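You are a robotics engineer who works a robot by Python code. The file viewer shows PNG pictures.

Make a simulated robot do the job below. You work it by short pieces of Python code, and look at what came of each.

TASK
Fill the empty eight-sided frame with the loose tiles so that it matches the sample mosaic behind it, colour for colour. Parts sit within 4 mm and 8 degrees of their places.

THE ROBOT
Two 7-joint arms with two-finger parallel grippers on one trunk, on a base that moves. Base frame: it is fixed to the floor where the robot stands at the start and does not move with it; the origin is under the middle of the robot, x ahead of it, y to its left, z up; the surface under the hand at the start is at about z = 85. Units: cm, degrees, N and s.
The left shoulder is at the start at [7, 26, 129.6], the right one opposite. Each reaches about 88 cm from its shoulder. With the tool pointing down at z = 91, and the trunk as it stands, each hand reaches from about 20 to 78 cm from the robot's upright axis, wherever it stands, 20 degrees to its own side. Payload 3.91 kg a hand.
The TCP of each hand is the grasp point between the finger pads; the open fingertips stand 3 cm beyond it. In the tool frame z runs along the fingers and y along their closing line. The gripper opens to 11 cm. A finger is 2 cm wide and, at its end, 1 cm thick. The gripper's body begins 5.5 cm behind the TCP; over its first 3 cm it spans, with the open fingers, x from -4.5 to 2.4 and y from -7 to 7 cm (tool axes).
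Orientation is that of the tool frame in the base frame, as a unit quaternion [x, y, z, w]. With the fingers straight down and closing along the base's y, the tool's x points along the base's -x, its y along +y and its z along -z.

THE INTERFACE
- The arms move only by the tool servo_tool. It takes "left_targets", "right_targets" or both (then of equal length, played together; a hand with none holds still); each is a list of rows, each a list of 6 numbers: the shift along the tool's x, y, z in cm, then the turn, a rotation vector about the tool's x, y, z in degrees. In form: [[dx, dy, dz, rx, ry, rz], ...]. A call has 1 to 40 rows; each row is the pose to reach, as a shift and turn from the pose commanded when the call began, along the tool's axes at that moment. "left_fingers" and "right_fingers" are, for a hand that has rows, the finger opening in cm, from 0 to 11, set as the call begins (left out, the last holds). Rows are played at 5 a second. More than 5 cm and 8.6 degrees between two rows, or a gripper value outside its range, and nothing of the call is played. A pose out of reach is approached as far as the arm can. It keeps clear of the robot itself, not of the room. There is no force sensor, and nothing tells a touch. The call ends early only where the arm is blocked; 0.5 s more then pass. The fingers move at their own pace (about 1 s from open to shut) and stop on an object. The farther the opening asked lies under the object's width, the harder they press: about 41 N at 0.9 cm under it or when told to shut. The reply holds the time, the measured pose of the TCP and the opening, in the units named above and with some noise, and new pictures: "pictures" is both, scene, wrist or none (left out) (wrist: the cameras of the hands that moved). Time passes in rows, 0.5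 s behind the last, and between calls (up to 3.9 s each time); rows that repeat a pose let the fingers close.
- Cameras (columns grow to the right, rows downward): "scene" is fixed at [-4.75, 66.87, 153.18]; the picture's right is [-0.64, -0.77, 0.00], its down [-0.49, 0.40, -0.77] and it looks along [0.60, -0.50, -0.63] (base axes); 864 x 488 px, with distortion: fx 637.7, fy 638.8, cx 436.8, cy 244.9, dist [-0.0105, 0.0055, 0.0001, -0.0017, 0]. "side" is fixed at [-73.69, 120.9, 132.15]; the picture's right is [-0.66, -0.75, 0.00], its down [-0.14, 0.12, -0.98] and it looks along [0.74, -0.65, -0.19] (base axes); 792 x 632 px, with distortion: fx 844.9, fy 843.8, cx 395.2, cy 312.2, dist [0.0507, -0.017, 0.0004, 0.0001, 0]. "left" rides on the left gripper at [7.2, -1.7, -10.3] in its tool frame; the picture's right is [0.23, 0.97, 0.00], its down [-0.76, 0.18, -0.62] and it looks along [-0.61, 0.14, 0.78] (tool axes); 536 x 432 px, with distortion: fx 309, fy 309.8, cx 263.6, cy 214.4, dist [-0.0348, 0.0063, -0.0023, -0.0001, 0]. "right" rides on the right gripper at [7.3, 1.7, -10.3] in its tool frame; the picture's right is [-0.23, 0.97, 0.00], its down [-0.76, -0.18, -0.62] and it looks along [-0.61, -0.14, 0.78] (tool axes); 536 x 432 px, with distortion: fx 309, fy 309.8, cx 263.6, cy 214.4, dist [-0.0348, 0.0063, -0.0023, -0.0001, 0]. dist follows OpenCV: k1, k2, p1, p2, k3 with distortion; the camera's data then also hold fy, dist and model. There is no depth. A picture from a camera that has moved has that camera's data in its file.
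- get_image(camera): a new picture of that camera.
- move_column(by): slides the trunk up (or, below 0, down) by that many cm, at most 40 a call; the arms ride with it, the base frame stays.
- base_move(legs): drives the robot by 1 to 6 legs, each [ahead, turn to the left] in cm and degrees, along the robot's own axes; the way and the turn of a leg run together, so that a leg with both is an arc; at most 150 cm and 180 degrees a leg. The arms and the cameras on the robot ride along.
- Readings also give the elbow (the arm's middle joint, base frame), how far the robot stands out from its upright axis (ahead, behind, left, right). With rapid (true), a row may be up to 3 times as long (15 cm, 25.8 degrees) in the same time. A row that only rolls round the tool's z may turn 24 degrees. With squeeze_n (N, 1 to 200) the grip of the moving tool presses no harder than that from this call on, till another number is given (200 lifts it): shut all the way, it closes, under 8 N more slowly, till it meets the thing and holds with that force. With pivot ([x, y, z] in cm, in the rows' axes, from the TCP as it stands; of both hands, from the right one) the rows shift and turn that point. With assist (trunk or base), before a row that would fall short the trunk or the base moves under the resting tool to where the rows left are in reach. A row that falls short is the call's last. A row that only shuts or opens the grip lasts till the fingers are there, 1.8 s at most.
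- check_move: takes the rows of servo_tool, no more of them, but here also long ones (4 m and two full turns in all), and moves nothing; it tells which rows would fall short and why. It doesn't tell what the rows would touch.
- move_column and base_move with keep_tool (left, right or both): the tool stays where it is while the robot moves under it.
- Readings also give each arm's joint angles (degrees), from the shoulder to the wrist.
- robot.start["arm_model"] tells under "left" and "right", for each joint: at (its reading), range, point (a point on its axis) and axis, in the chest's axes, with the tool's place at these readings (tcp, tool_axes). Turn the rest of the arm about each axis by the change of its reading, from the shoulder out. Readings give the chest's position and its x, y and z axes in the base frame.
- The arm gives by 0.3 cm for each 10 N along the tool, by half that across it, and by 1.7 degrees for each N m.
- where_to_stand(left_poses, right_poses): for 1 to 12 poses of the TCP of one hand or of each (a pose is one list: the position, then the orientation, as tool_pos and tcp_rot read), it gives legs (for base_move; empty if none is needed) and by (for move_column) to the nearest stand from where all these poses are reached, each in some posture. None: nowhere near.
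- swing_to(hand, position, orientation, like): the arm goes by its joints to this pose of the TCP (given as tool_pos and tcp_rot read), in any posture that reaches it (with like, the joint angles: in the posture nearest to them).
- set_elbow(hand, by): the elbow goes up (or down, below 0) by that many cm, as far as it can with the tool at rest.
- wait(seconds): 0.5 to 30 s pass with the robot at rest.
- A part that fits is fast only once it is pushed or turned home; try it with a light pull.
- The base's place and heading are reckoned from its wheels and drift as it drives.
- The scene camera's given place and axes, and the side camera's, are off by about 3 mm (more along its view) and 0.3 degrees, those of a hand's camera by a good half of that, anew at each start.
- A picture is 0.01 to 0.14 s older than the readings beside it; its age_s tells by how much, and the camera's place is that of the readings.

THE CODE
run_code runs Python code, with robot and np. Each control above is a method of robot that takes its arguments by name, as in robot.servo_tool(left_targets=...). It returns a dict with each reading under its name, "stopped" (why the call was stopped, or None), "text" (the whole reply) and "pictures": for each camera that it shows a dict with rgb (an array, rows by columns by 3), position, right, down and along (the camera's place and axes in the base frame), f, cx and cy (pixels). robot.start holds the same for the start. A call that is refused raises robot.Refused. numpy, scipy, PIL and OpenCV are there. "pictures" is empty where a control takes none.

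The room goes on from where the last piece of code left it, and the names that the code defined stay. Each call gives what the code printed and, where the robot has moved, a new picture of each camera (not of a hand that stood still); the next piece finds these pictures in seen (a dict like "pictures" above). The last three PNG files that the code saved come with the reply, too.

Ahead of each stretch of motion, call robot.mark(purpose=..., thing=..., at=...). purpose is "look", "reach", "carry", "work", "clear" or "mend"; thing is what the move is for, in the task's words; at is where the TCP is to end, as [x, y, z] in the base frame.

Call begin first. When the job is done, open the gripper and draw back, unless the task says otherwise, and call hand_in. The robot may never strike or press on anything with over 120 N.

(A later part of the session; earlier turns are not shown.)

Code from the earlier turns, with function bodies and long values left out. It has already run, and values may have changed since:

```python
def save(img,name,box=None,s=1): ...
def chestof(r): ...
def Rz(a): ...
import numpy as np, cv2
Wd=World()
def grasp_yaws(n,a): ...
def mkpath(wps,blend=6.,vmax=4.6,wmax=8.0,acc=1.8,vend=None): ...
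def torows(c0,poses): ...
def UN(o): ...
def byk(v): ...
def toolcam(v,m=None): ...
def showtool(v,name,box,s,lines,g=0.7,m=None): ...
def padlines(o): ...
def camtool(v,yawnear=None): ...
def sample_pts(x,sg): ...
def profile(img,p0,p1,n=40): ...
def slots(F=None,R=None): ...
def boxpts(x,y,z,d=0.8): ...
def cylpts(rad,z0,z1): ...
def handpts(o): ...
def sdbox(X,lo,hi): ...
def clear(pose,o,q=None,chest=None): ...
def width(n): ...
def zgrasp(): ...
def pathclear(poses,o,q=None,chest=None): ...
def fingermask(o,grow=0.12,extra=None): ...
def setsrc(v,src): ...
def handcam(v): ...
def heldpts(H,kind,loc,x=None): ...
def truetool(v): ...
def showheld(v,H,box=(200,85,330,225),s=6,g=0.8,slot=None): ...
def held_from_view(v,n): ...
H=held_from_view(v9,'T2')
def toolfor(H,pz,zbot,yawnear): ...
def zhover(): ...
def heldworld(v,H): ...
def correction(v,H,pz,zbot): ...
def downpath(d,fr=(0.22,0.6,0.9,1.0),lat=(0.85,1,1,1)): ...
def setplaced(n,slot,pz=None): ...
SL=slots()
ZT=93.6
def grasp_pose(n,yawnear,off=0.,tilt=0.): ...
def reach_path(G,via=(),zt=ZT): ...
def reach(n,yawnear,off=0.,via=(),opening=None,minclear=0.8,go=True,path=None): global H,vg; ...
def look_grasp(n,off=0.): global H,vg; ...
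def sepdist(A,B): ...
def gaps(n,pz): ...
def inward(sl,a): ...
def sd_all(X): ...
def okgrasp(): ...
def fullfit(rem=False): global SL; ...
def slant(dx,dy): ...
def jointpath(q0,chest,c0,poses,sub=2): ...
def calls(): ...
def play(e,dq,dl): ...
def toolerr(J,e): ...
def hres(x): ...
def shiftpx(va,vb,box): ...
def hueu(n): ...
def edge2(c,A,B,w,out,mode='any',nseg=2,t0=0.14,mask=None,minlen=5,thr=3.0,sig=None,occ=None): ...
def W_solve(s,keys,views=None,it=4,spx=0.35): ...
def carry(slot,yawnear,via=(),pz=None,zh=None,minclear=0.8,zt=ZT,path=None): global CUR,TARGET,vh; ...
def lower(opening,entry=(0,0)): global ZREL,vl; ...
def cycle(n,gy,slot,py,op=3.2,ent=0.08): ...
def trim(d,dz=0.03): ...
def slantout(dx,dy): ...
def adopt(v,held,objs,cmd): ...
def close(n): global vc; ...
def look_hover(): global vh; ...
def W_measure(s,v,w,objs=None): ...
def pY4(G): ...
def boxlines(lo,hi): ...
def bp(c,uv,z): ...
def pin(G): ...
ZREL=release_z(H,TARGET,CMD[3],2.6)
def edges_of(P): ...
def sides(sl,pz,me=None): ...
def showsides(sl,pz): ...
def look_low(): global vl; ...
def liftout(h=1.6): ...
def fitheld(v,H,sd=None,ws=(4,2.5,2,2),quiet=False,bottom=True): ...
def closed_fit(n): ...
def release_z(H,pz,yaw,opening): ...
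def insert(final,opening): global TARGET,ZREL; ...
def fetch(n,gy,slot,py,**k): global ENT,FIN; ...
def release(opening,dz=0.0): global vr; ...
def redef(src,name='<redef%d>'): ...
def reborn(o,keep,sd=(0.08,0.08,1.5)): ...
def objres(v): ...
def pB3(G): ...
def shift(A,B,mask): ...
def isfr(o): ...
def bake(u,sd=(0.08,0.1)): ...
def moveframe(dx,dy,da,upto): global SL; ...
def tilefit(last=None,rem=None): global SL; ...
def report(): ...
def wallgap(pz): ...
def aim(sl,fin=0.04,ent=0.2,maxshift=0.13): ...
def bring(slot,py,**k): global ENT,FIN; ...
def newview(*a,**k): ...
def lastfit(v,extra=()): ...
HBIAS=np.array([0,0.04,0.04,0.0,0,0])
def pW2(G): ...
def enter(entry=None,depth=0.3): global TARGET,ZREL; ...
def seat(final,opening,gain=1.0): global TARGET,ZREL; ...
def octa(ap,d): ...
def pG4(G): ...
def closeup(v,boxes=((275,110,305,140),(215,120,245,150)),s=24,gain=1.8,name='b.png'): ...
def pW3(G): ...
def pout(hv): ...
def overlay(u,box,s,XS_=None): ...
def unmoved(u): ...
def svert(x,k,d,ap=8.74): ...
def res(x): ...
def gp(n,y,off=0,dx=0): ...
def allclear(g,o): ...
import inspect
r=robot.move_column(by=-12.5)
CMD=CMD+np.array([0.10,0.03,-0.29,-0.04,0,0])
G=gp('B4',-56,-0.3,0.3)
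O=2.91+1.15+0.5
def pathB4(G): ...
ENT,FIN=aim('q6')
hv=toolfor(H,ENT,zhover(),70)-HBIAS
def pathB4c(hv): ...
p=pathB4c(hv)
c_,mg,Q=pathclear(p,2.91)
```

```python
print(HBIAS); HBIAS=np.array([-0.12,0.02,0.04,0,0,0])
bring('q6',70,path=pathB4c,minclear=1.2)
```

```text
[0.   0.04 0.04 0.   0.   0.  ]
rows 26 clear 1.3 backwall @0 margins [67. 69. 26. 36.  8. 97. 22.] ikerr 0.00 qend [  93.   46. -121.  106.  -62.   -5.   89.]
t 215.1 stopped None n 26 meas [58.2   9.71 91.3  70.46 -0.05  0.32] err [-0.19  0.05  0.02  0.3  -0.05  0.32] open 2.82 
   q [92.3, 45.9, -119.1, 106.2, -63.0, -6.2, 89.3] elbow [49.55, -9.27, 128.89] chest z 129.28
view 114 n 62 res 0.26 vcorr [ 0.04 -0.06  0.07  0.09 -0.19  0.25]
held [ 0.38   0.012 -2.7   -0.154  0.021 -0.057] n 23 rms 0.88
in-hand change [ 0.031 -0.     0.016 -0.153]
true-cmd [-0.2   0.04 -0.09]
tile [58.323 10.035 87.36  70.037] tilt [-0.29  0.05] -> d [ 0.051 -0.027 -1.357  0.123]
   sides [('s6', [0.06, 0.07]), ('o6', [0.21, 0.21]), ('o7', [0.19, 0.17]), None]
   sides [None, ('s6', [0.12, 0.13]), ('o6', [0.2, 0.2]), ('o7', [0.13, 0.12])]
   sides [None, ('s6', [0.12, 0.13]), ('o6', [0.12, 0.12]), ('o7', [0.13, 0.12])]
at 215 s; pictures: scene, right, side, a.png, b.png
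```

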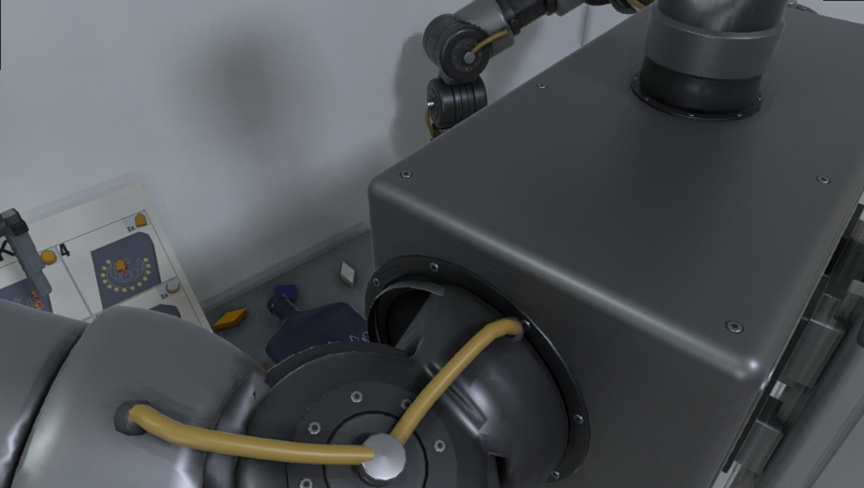

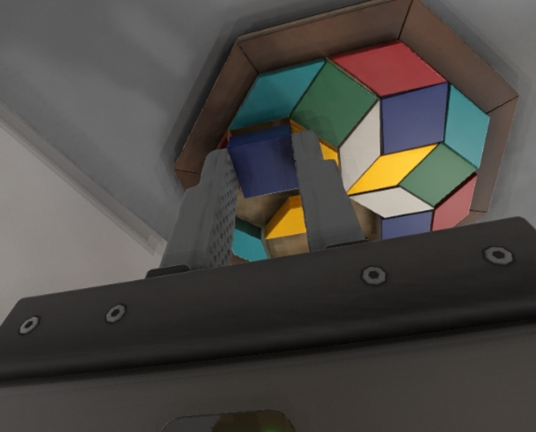

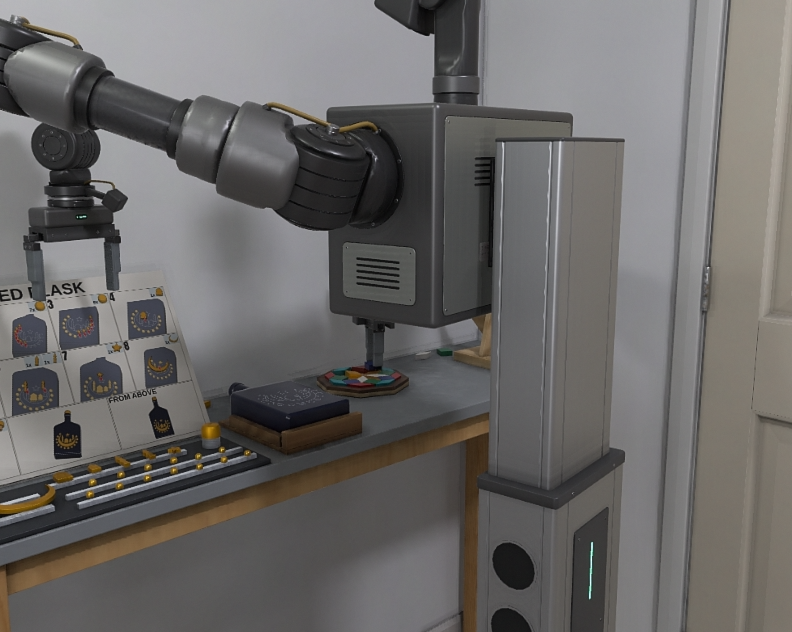

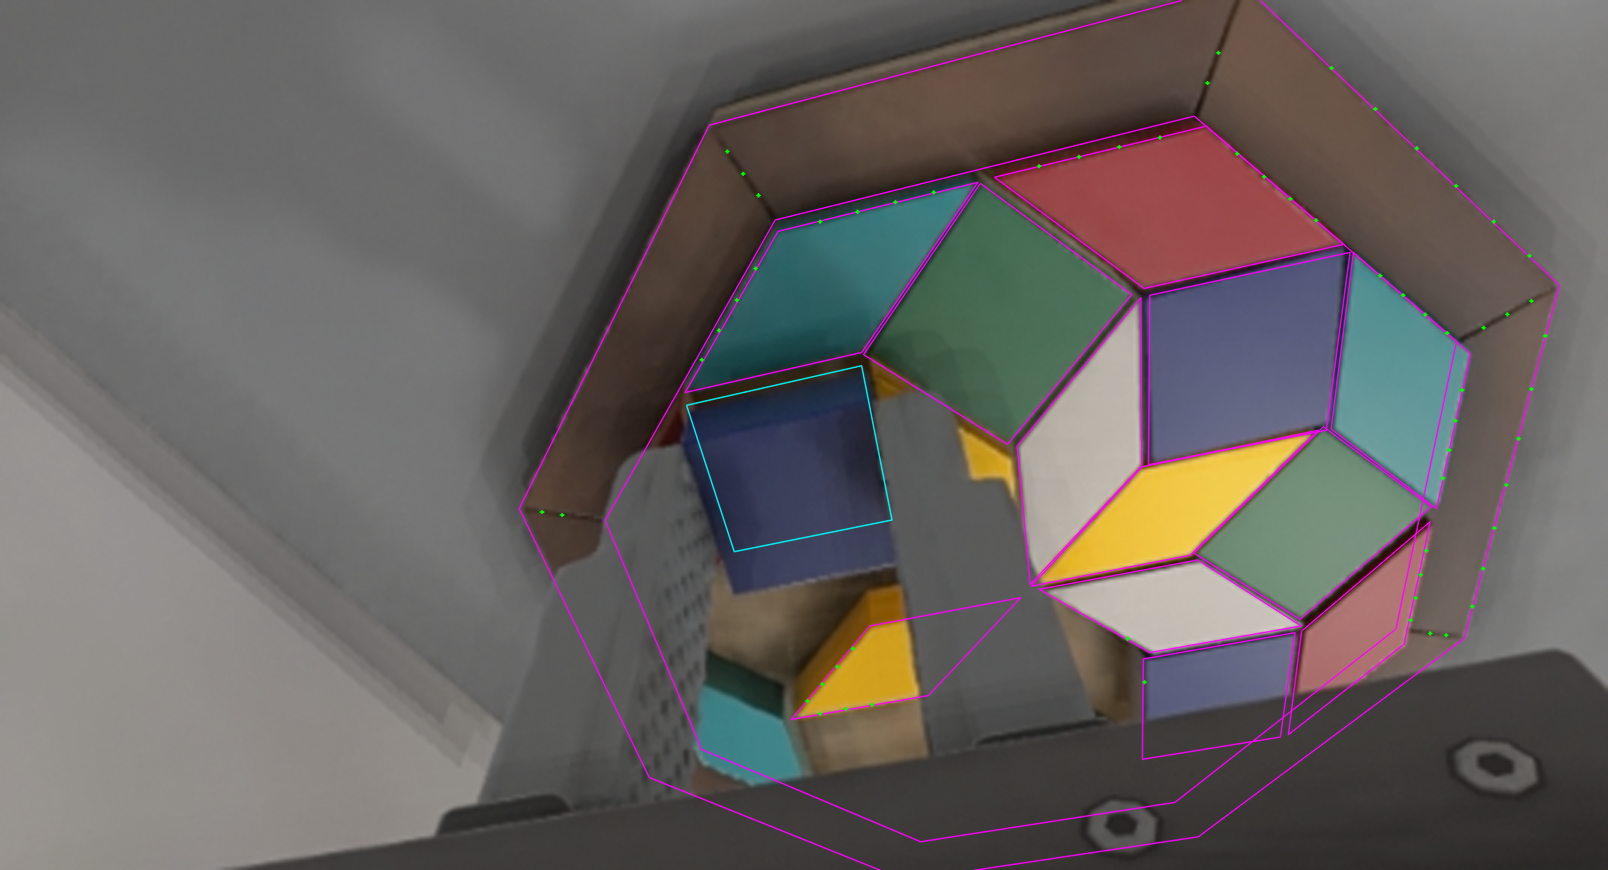

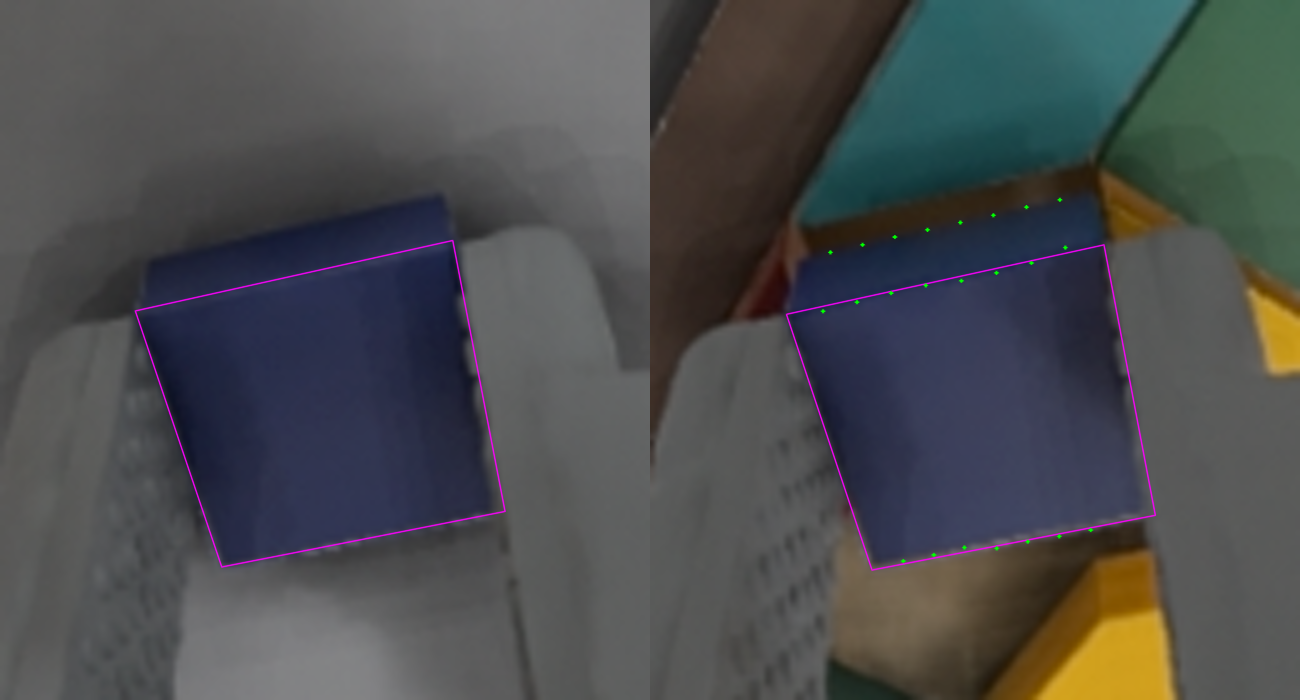

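```python
src=inspect.getsource(enter).replace("np.array([.45,.25,.5])*[-0.02,0.09,0.05]","np.array([.45,.25,.5])*EB")
EB=np.array([-0.17,0.03,0.02]); redef(src)
d=enter(ENT)
```

```text
tile [58.323 10.035 87.36  70.037] tilt [-0.29  0.05] -> d [ 0.051 -0.027 -0.23   0.123]
hover err [-0.18  0.03 -0.09 -0.05] pred [-0.17  0.03 -0.03 -0.04]
t 216.3 stopped None n 4 meas [58.22  9.61 90.74 70.3  -0.06  0.32] err [-0.21 -0.02  0.04  0.03 -0.06  0.32] open 2.82 
   q [91.5, 45.9, -119.2, 105.7, -62.5, -6.6, 89.0] elbow [49.75, -9.08, 128.31] chest z 129.28
view 115 n 58 res 0.23 vcorr [ 0.1  -0.05  0.05  0.05 -0.13  0.19]
true-cmd [-0.29  0.01 -0.04]
in-hand vs hover [-0.018  0.    -0.008  0.046 -0.004  0.043]
tile [58.274  9.978 86.825 70.023] tilt [-0.27  0.04] -> d [0.1   0.03  0.005 0.138]
   sides [('s6', [0.04, 0.05]), ('o6', [0.14, 0.14]), ('o7', [0.22, 0.2]), None]
at 216 s; pictures: scene, right, side, a.png, b.png
```

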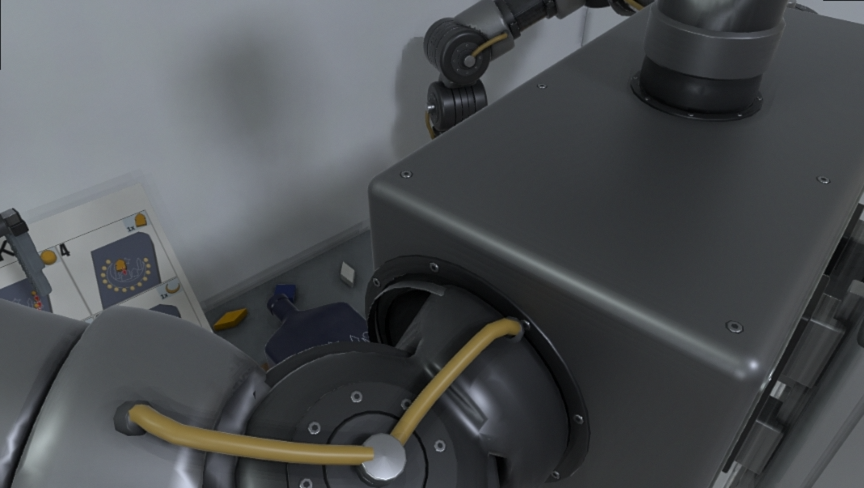

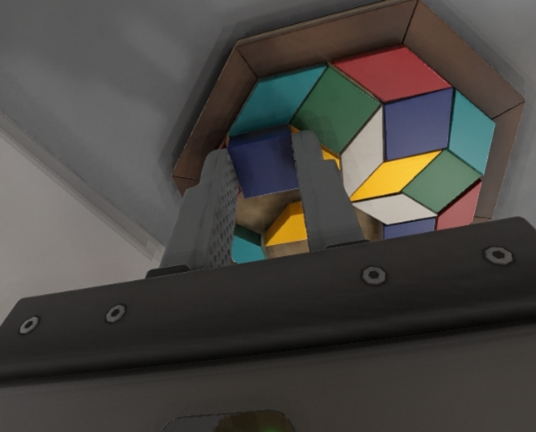

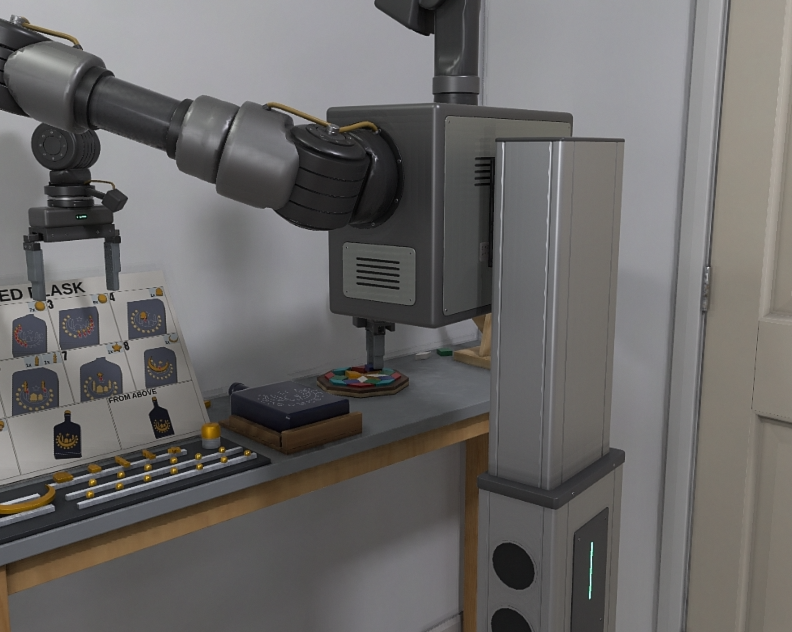

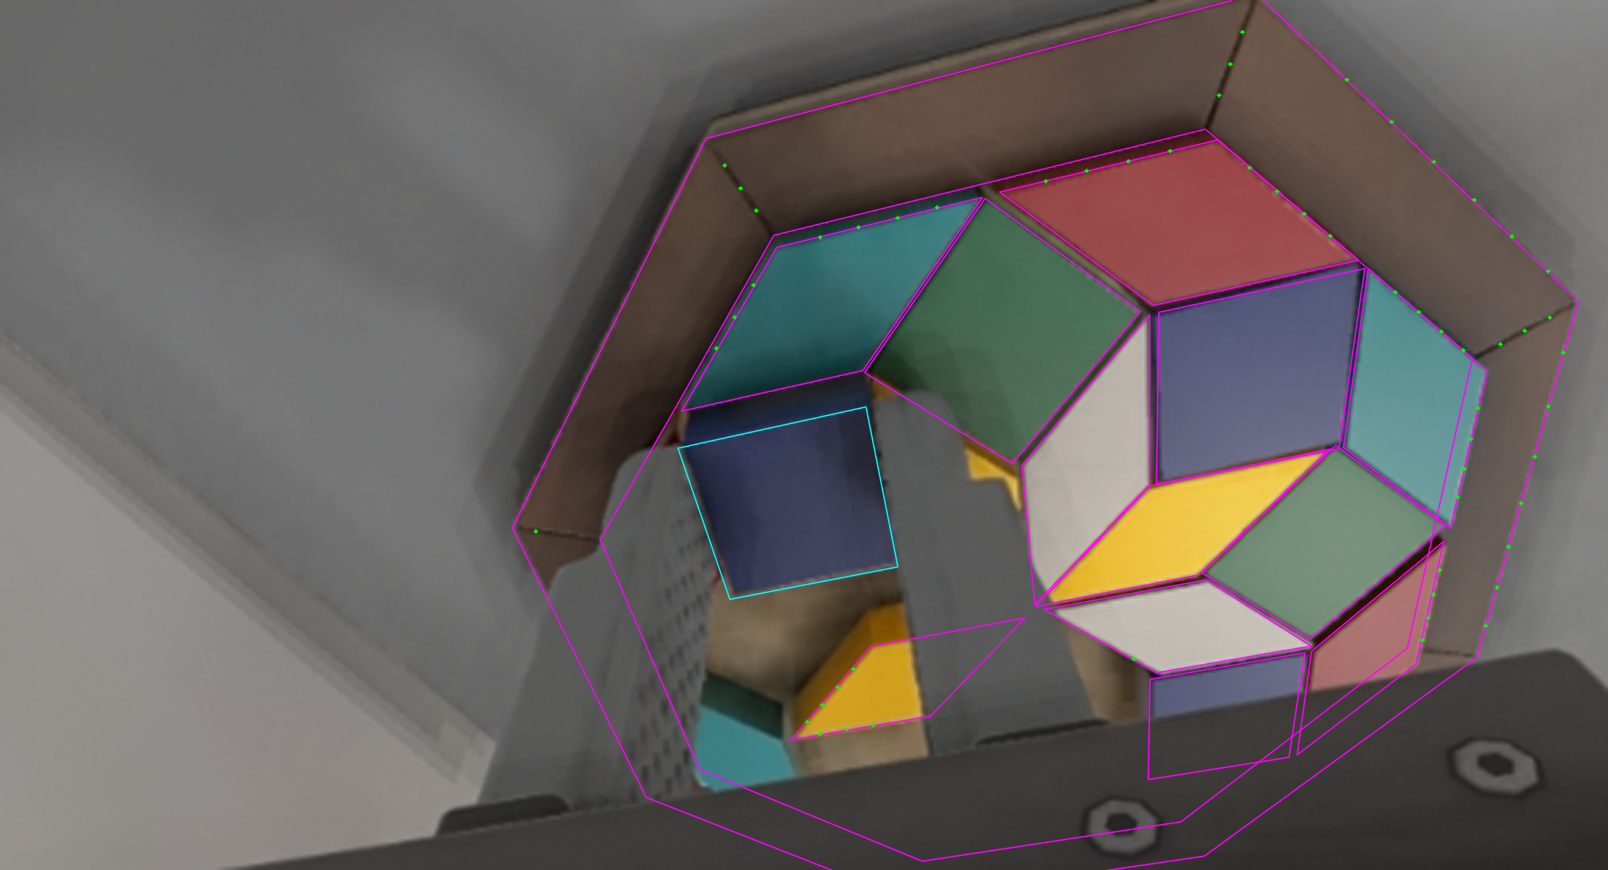

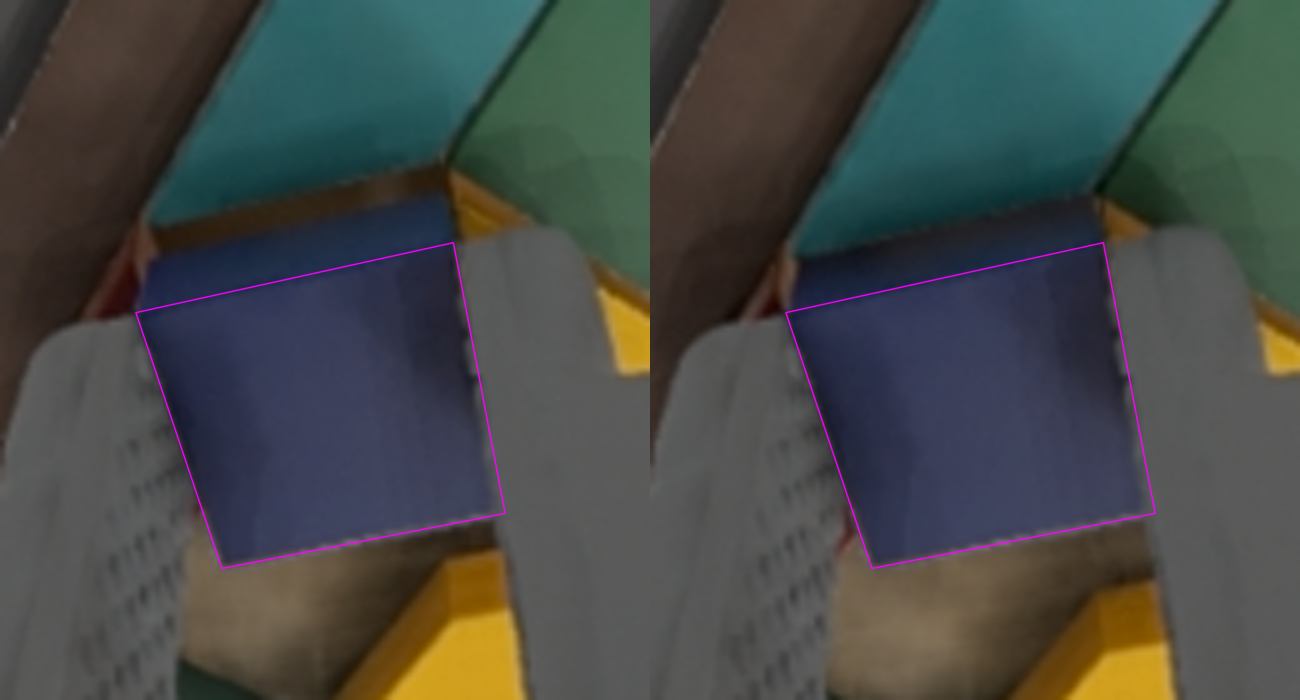

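```python
F2=FIN.copy(); F2[:2]+=0.06*np.array([-0.34,-0.94])+0.08*np.array([-0.94,0.34]); showsides('q6',F2); print(wallgap(F2))
d=seat(F2,3.6); print('drop',ZREL-Wd.p['fz'][1]); hw,_=heldworld(vl,H); print(wallgap(hw[[0,1,3]]))
```

```text
sides [None, ('s6', [0.04, 0.05]), ('o6', [0.06, 0.06]), ('o7', [0.21, 0.2])]
(np.float64(0.1143849059225559), array([ 0.43, -0.9 ]))
tile [58.274  9.978 86.825 70.023] tilt [-0.27  0.04] -> d [-0.024 -0.078 -0.4    0.138]
t 217.0 stopped None n 3 meas [58.19  9.59 90.39 70.3  -0.06  0.32] err [-0.22  0.04  0.09  0.03 -0.06  0.32] open 2.82 
   q [91.1, 45.9, -119.2, 105.5, -62.2, -6.9, 88.7] elbow [49.84, -9.45, 128.12] chest z 129.28
view 116 n 53 res 0.25 vcorr [ 0.07 -0.08  0.06  0.18 -0.07  0.22]
true-cmd [-0.3   0.01 -0.03]
in-hand vs hover [-0.045  0.    -0.006  0.216 -0.027  0.056]
tile [58.237  9.903 86.437 70.029] tilt [-0.18  0.1 ] -> d [ 0.012 -0.003 -0.012  0.132]
   sides [('s6', [0.03, 0.04]), ('o6', [0.06, 0.06]), ('o7', [0.23, 0.21]), None]
drop 0.4221076225784941
(np.float64(0.12219342025328572), array([ 0.43, -0.9 ]))
at 217 s; pictures: scene, right, side, a.png, b.png
```

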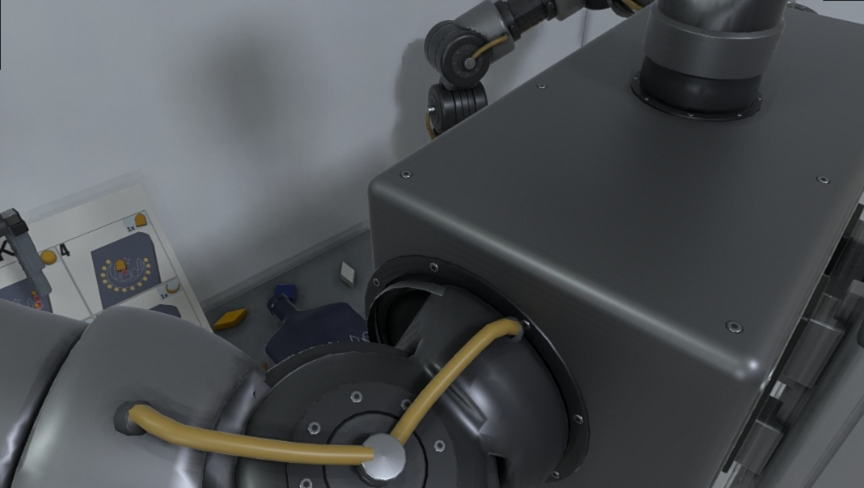

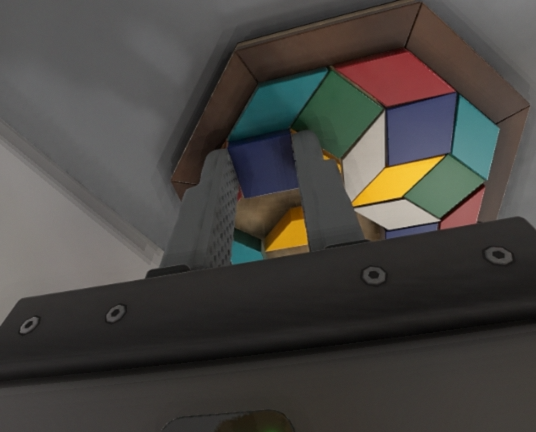

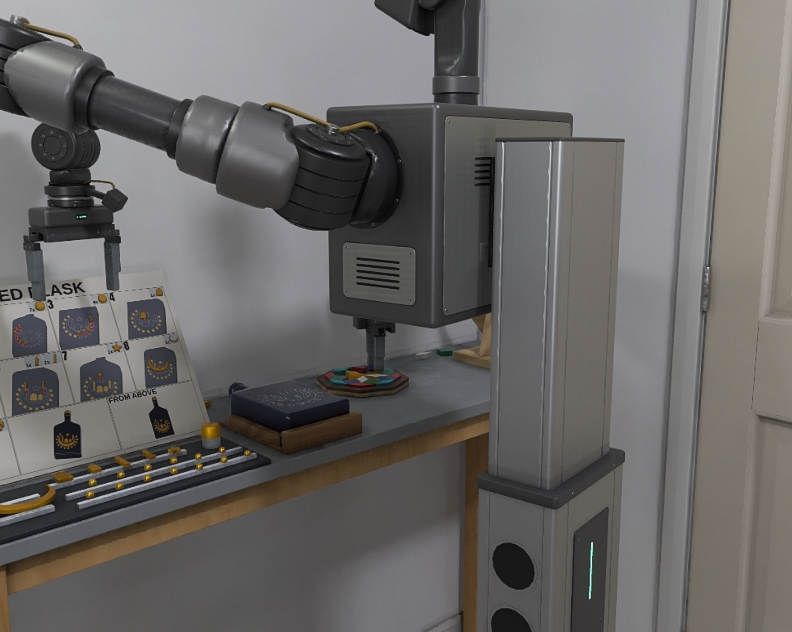

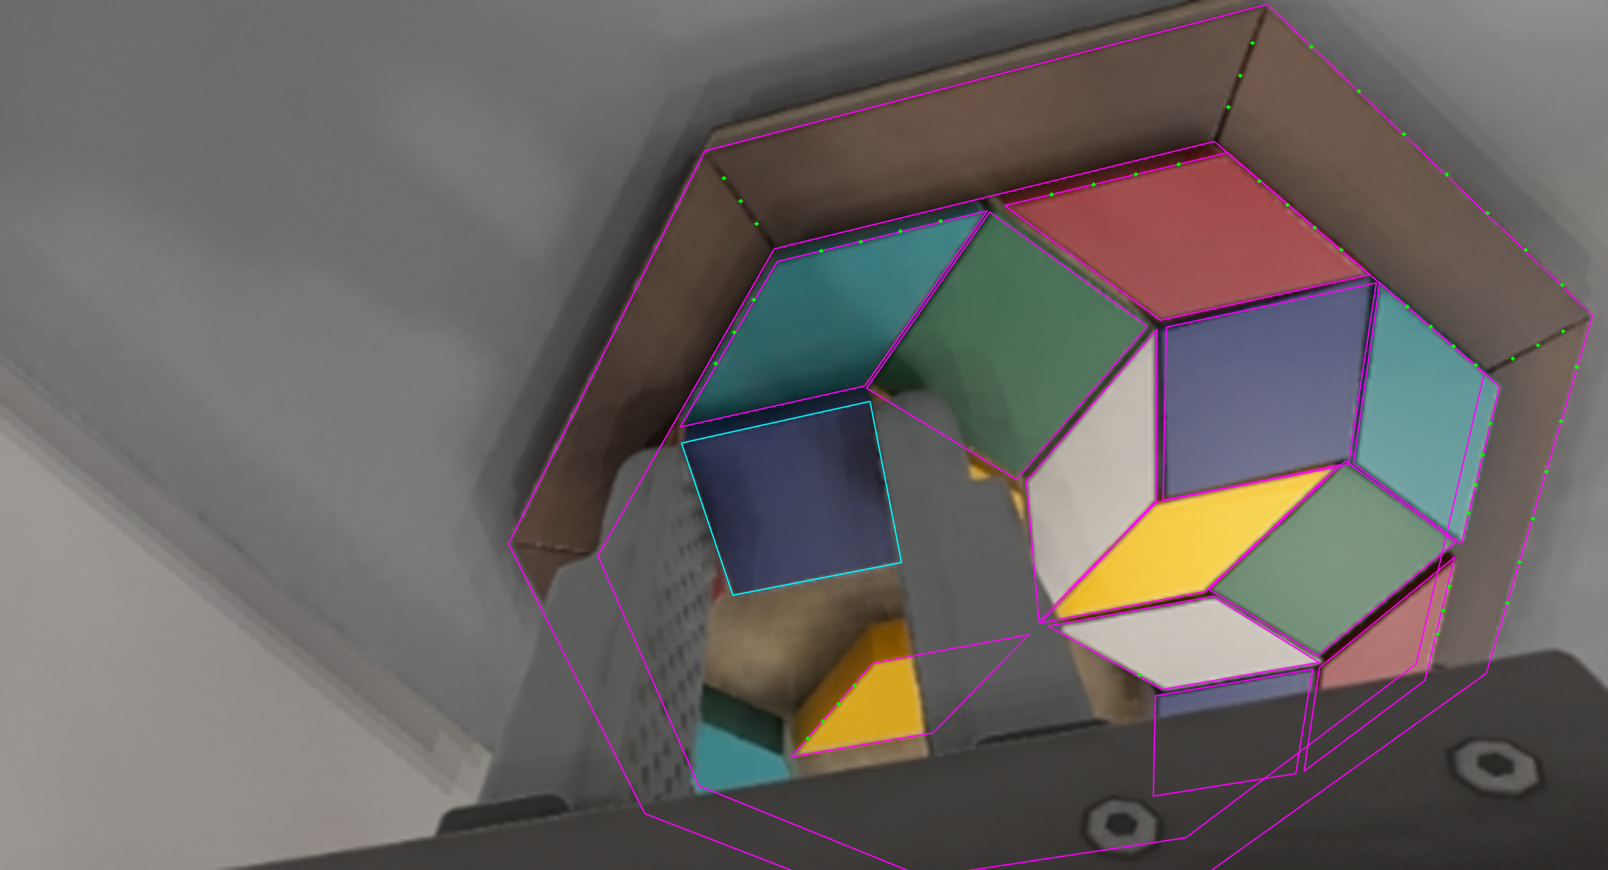

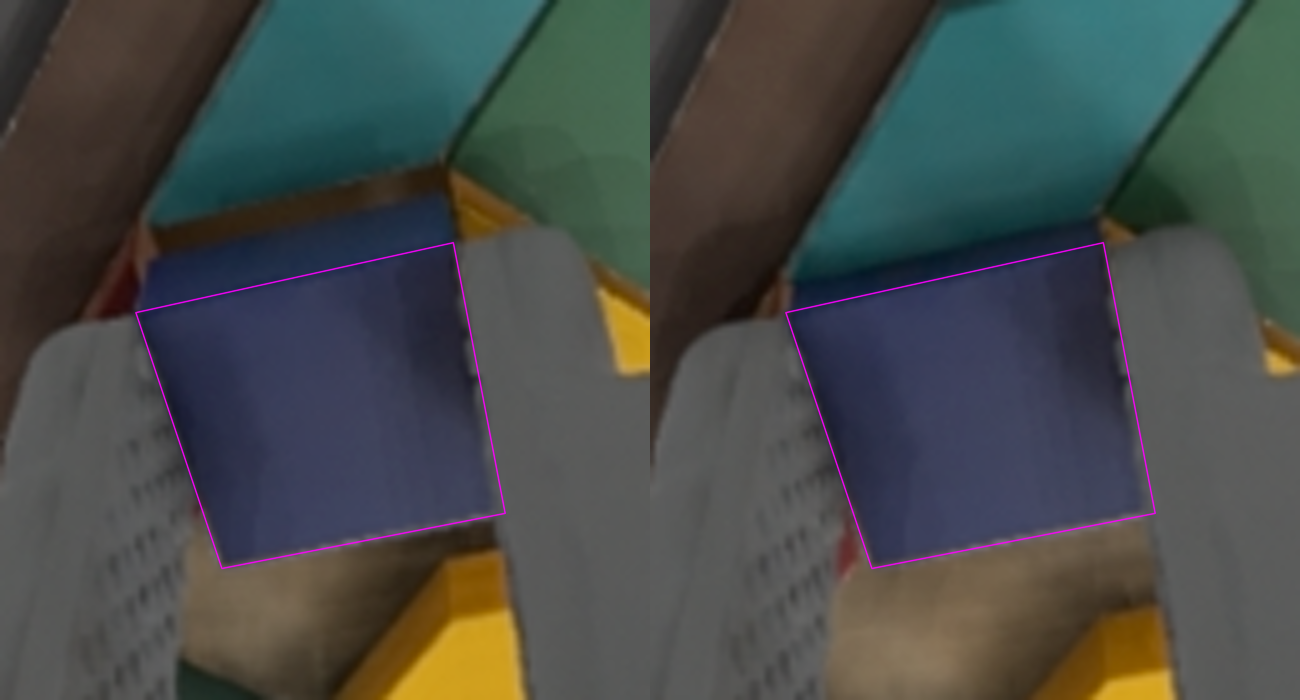

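```python
release(3.6)
for s_ in ('s7','q7'): print(s_,end=''); showsides(s_,SL[s_][1])
print([ (np.round(n,2),s) for n,s,g in sides('s7',SL['s7'][1])], SL['s7'])
print(Wd.p['W4'],Wd.p['G3'], grasp_yaws('W4',Wd.p['W4'][2]))
for yaw in (-66,-110,70,114):
  for off in (0,-0.6,0.6):
        g=gp('W4',yaw,off,0); print(yaw,off,g[:4].round(1),allclear(g,2.04+1.15+2*abs(off)))
```

```text
t 217.8 stopped None n 1 meas [58.21  9.59 90.37 70.3  -0.06  0.32] err [-0.2   0.04  0.07  0.03 -0.06  0.32] open 3.62 
   q [91.0, 45.9, -119.2, 105.4, -62.2, -6.9, 88.6] elbow [49.87, -9.29, 128.28] chest z 129.28
view 117 n 53 res 0.25 vcorr [ 0.11 -0.11  0.02  0.   -0.19  0.09]
view 117 n 58 res 0.21 vcorr [ 0.07 -0.09  0.07  0.19 -0.04  0.21]
placed B4f q6 moved at release [-0.016 -0.044  0.066] off slot [-0.139 -0.057 -0.164]
   sides [None, ('s6', [0.03, 0.04]), ('o6', [0.01, 0.01]), ('o7', [0.23, 0.21])]
s7   sides [None, ('s0', [0.16, 0.16]), ('s6', [-0.02, -0.0]), ('q6', [0.2, 0.21])]
q7   sides [('s0', [0.16, 0.15]), None, ('o7', [0.08, 0.07]), ('o0', [0.12, 0.12])]
[(array([0.9 , 0.43]), None), (array([0.34, 0.94]), 's0'), (array([-0.9 , -0.43]), 's6'), (array([-0.34, -0.94]), 'q6')] ('W', array([ 58.23,  12.71, 317.76]))
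[ 64.95 -10.43  92.27] [ 64.23 -16.65 -23.89] [np.float64(69.77382760876388), np.float64(114.77382760876388)]
-66 0 [ 64.9 -10.4  88.9 -65.2] {'backwall': 0.61}
-66 -0.6 [ 64.4 -10.7  88.9 -65.2] {'backwall': 1.17}
-66 0.6 [ 65.5 -10.2  88.9 -65.2] {'backwall': 0.06}
-110 0 [  64.9  -10.4   88.9 -110.2] {'backwall': -0.21}
-110 -0.6 [  64.4  -10.2   88.9 -110.2] {'backwall': 0.34}
-110 0.6 [  65.5  -10.6   88.9 -110.2] {'backwall': -0.77}
70 0 [ 64.9 -10.4  88.9  69.8] {'backwall': 0.61, 'sample': -0.36}
70 -0.6 [ 65.5 -10.6  88.9  69.8] {'backwall': 0.06, 'sample': 0.12}
70 0.6 [ 64.4 -10.2  88.9  69.8] {'backwall': 1.17, 'sample': -0.6}
114 0 [ 64.9 -10.4  88.9 114.8] {'backwall': 0.61}
114 -0.6 [ 65.5 -10.2  88.9 114.8] {'backwall': 0.06}
114 0.6 [ 64.4 -10.7  88.9 114.8] {'backwall': 1.17}
at 218 s; pictures: scene, right, side, c.png
```

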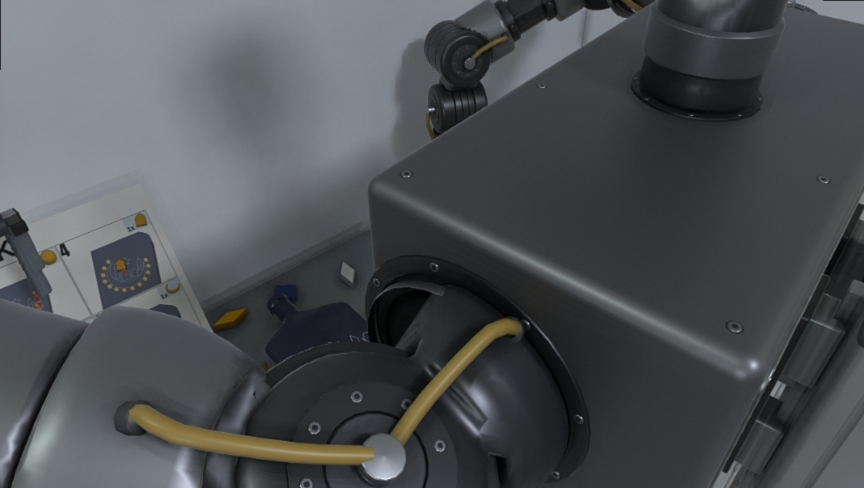

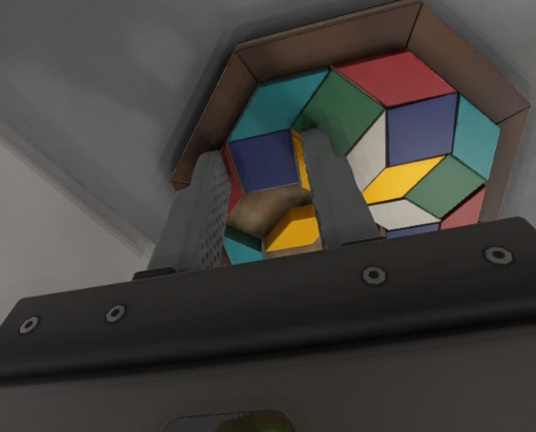

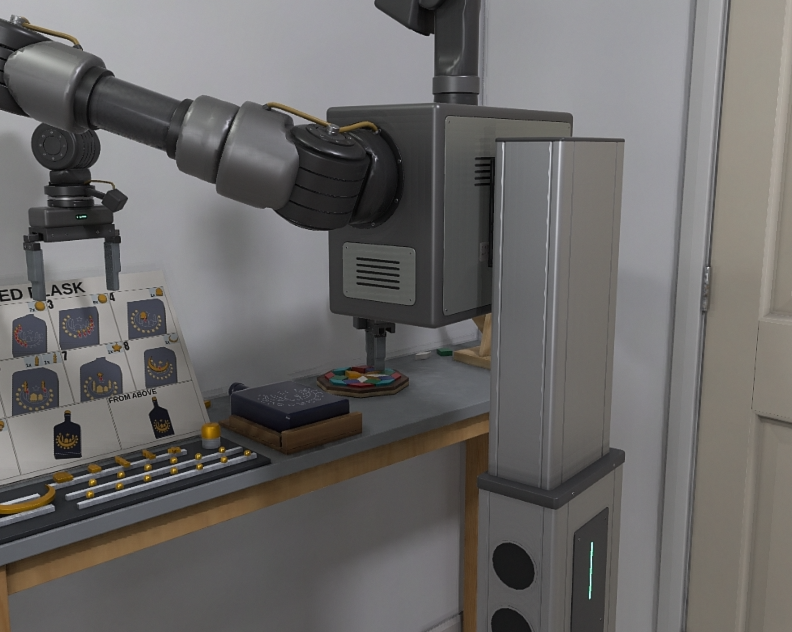

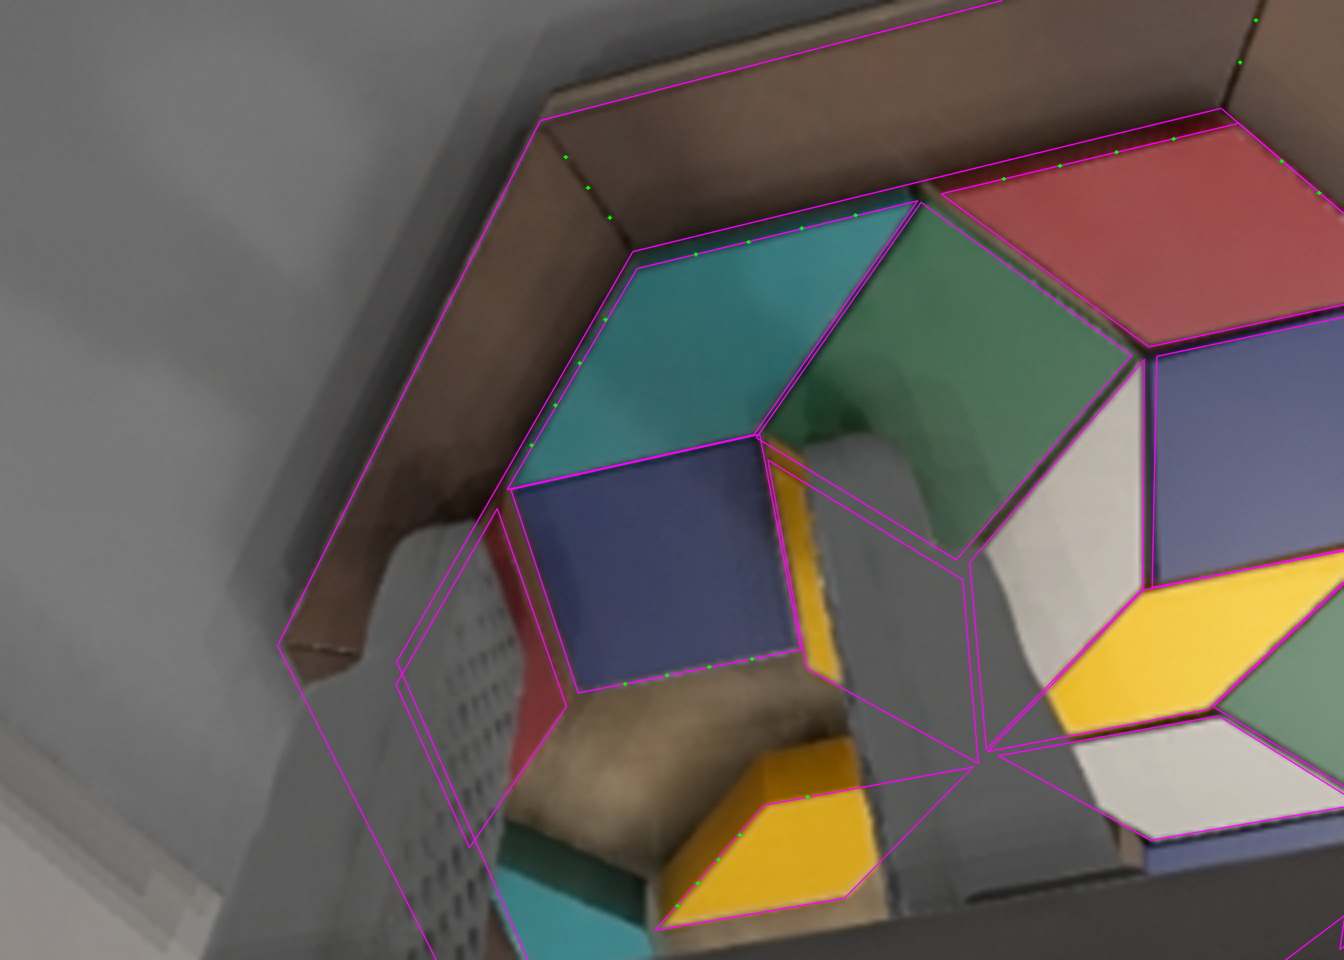

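```python
BIAS=np.array([-0.08,0.08,0.04,0.05,0,0])
p=reach('W4',114,off=0.65,opening=4.4,go=False)
print([(pp[:4].round(1).tolist(),round(clear(pp,4.4)[0],1)) for pp in p])
ok=reach('W4',114,off=0.65,opening=4.4,minclear=1.05)
Wd.show(vg,'a.png',(0,0,536,290),3)
```

```text
rows 12 clear 1.1 backwall @9 margins [ 70.  69.  17.  37.  19. 105.  83.] ikerr 0.00 qend [  93.   57. -130.   77.  -53.   10.    9.]
[([58.4, 9.5, 91.1, 70.3], np.float64(6.6)), ([58.6, 8.8, 93.2, 72.0], np.float64(6.3)), ([59.5, 5.7, 93.6, 78.7], np.float64(5.6)), ([60.6, 2.3, 93.6, 86.2], np.float64(4.9)), ([61.6, -1.2, 93.6, 93.7], np.float64(4.1)), ([62.6, -4.4, 93.6, 100.9], np.float64(3.0)), ([63.4, -7.2, 93.6, 106.9], np.float64(2.1)), ([64.0, -9.5, 93.5, 111.8], np.float64(1.5)), ([64.4, -10.7, 91.8, 114.5], np.float64(1.2)), ([64.4, -10.8, 90.2, 114.7], np.float64(1.1)), ([64.4, -10.8, 89.2, 114.7], np.float64(1.1)), ([64.4, -10.8, 88.9, 114.7], np.float64(1.1))]
rows 12 clear 1.1 backwall @9 margins [ 70.  69.  17.  37.  19. 105.  83.] ikerr 0.00 qend [  93.   57. -130.   77.  -53.   10.    9.]
t 220.5 stopped None n 12 meas [ 64.43 -10.71  88.96 114.75   0.     0.  ] err [-0.01  0.07  0.07  0.03  0.    0.  ] open 4.45 
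   q [89.2, 58.8, -121.9, 76.3, -58.1, 6.9, 6.2] elbow [44.49, -16.0, 127.53] chest z 129.3
view 118 n 24 res 0.26 vcorr [ 0.03  0.02  0.01  0.02 -0.07  0.2 ]
true-cmd [-0.03  0.09  0.08]
tile in hand before closing [ 0.034 -0.601 -2.695] angle -22.45 tilt [-0.08  0.  ]
depth 0.30 OK
at 221 s; pictures: scene, right, side, a.png
```

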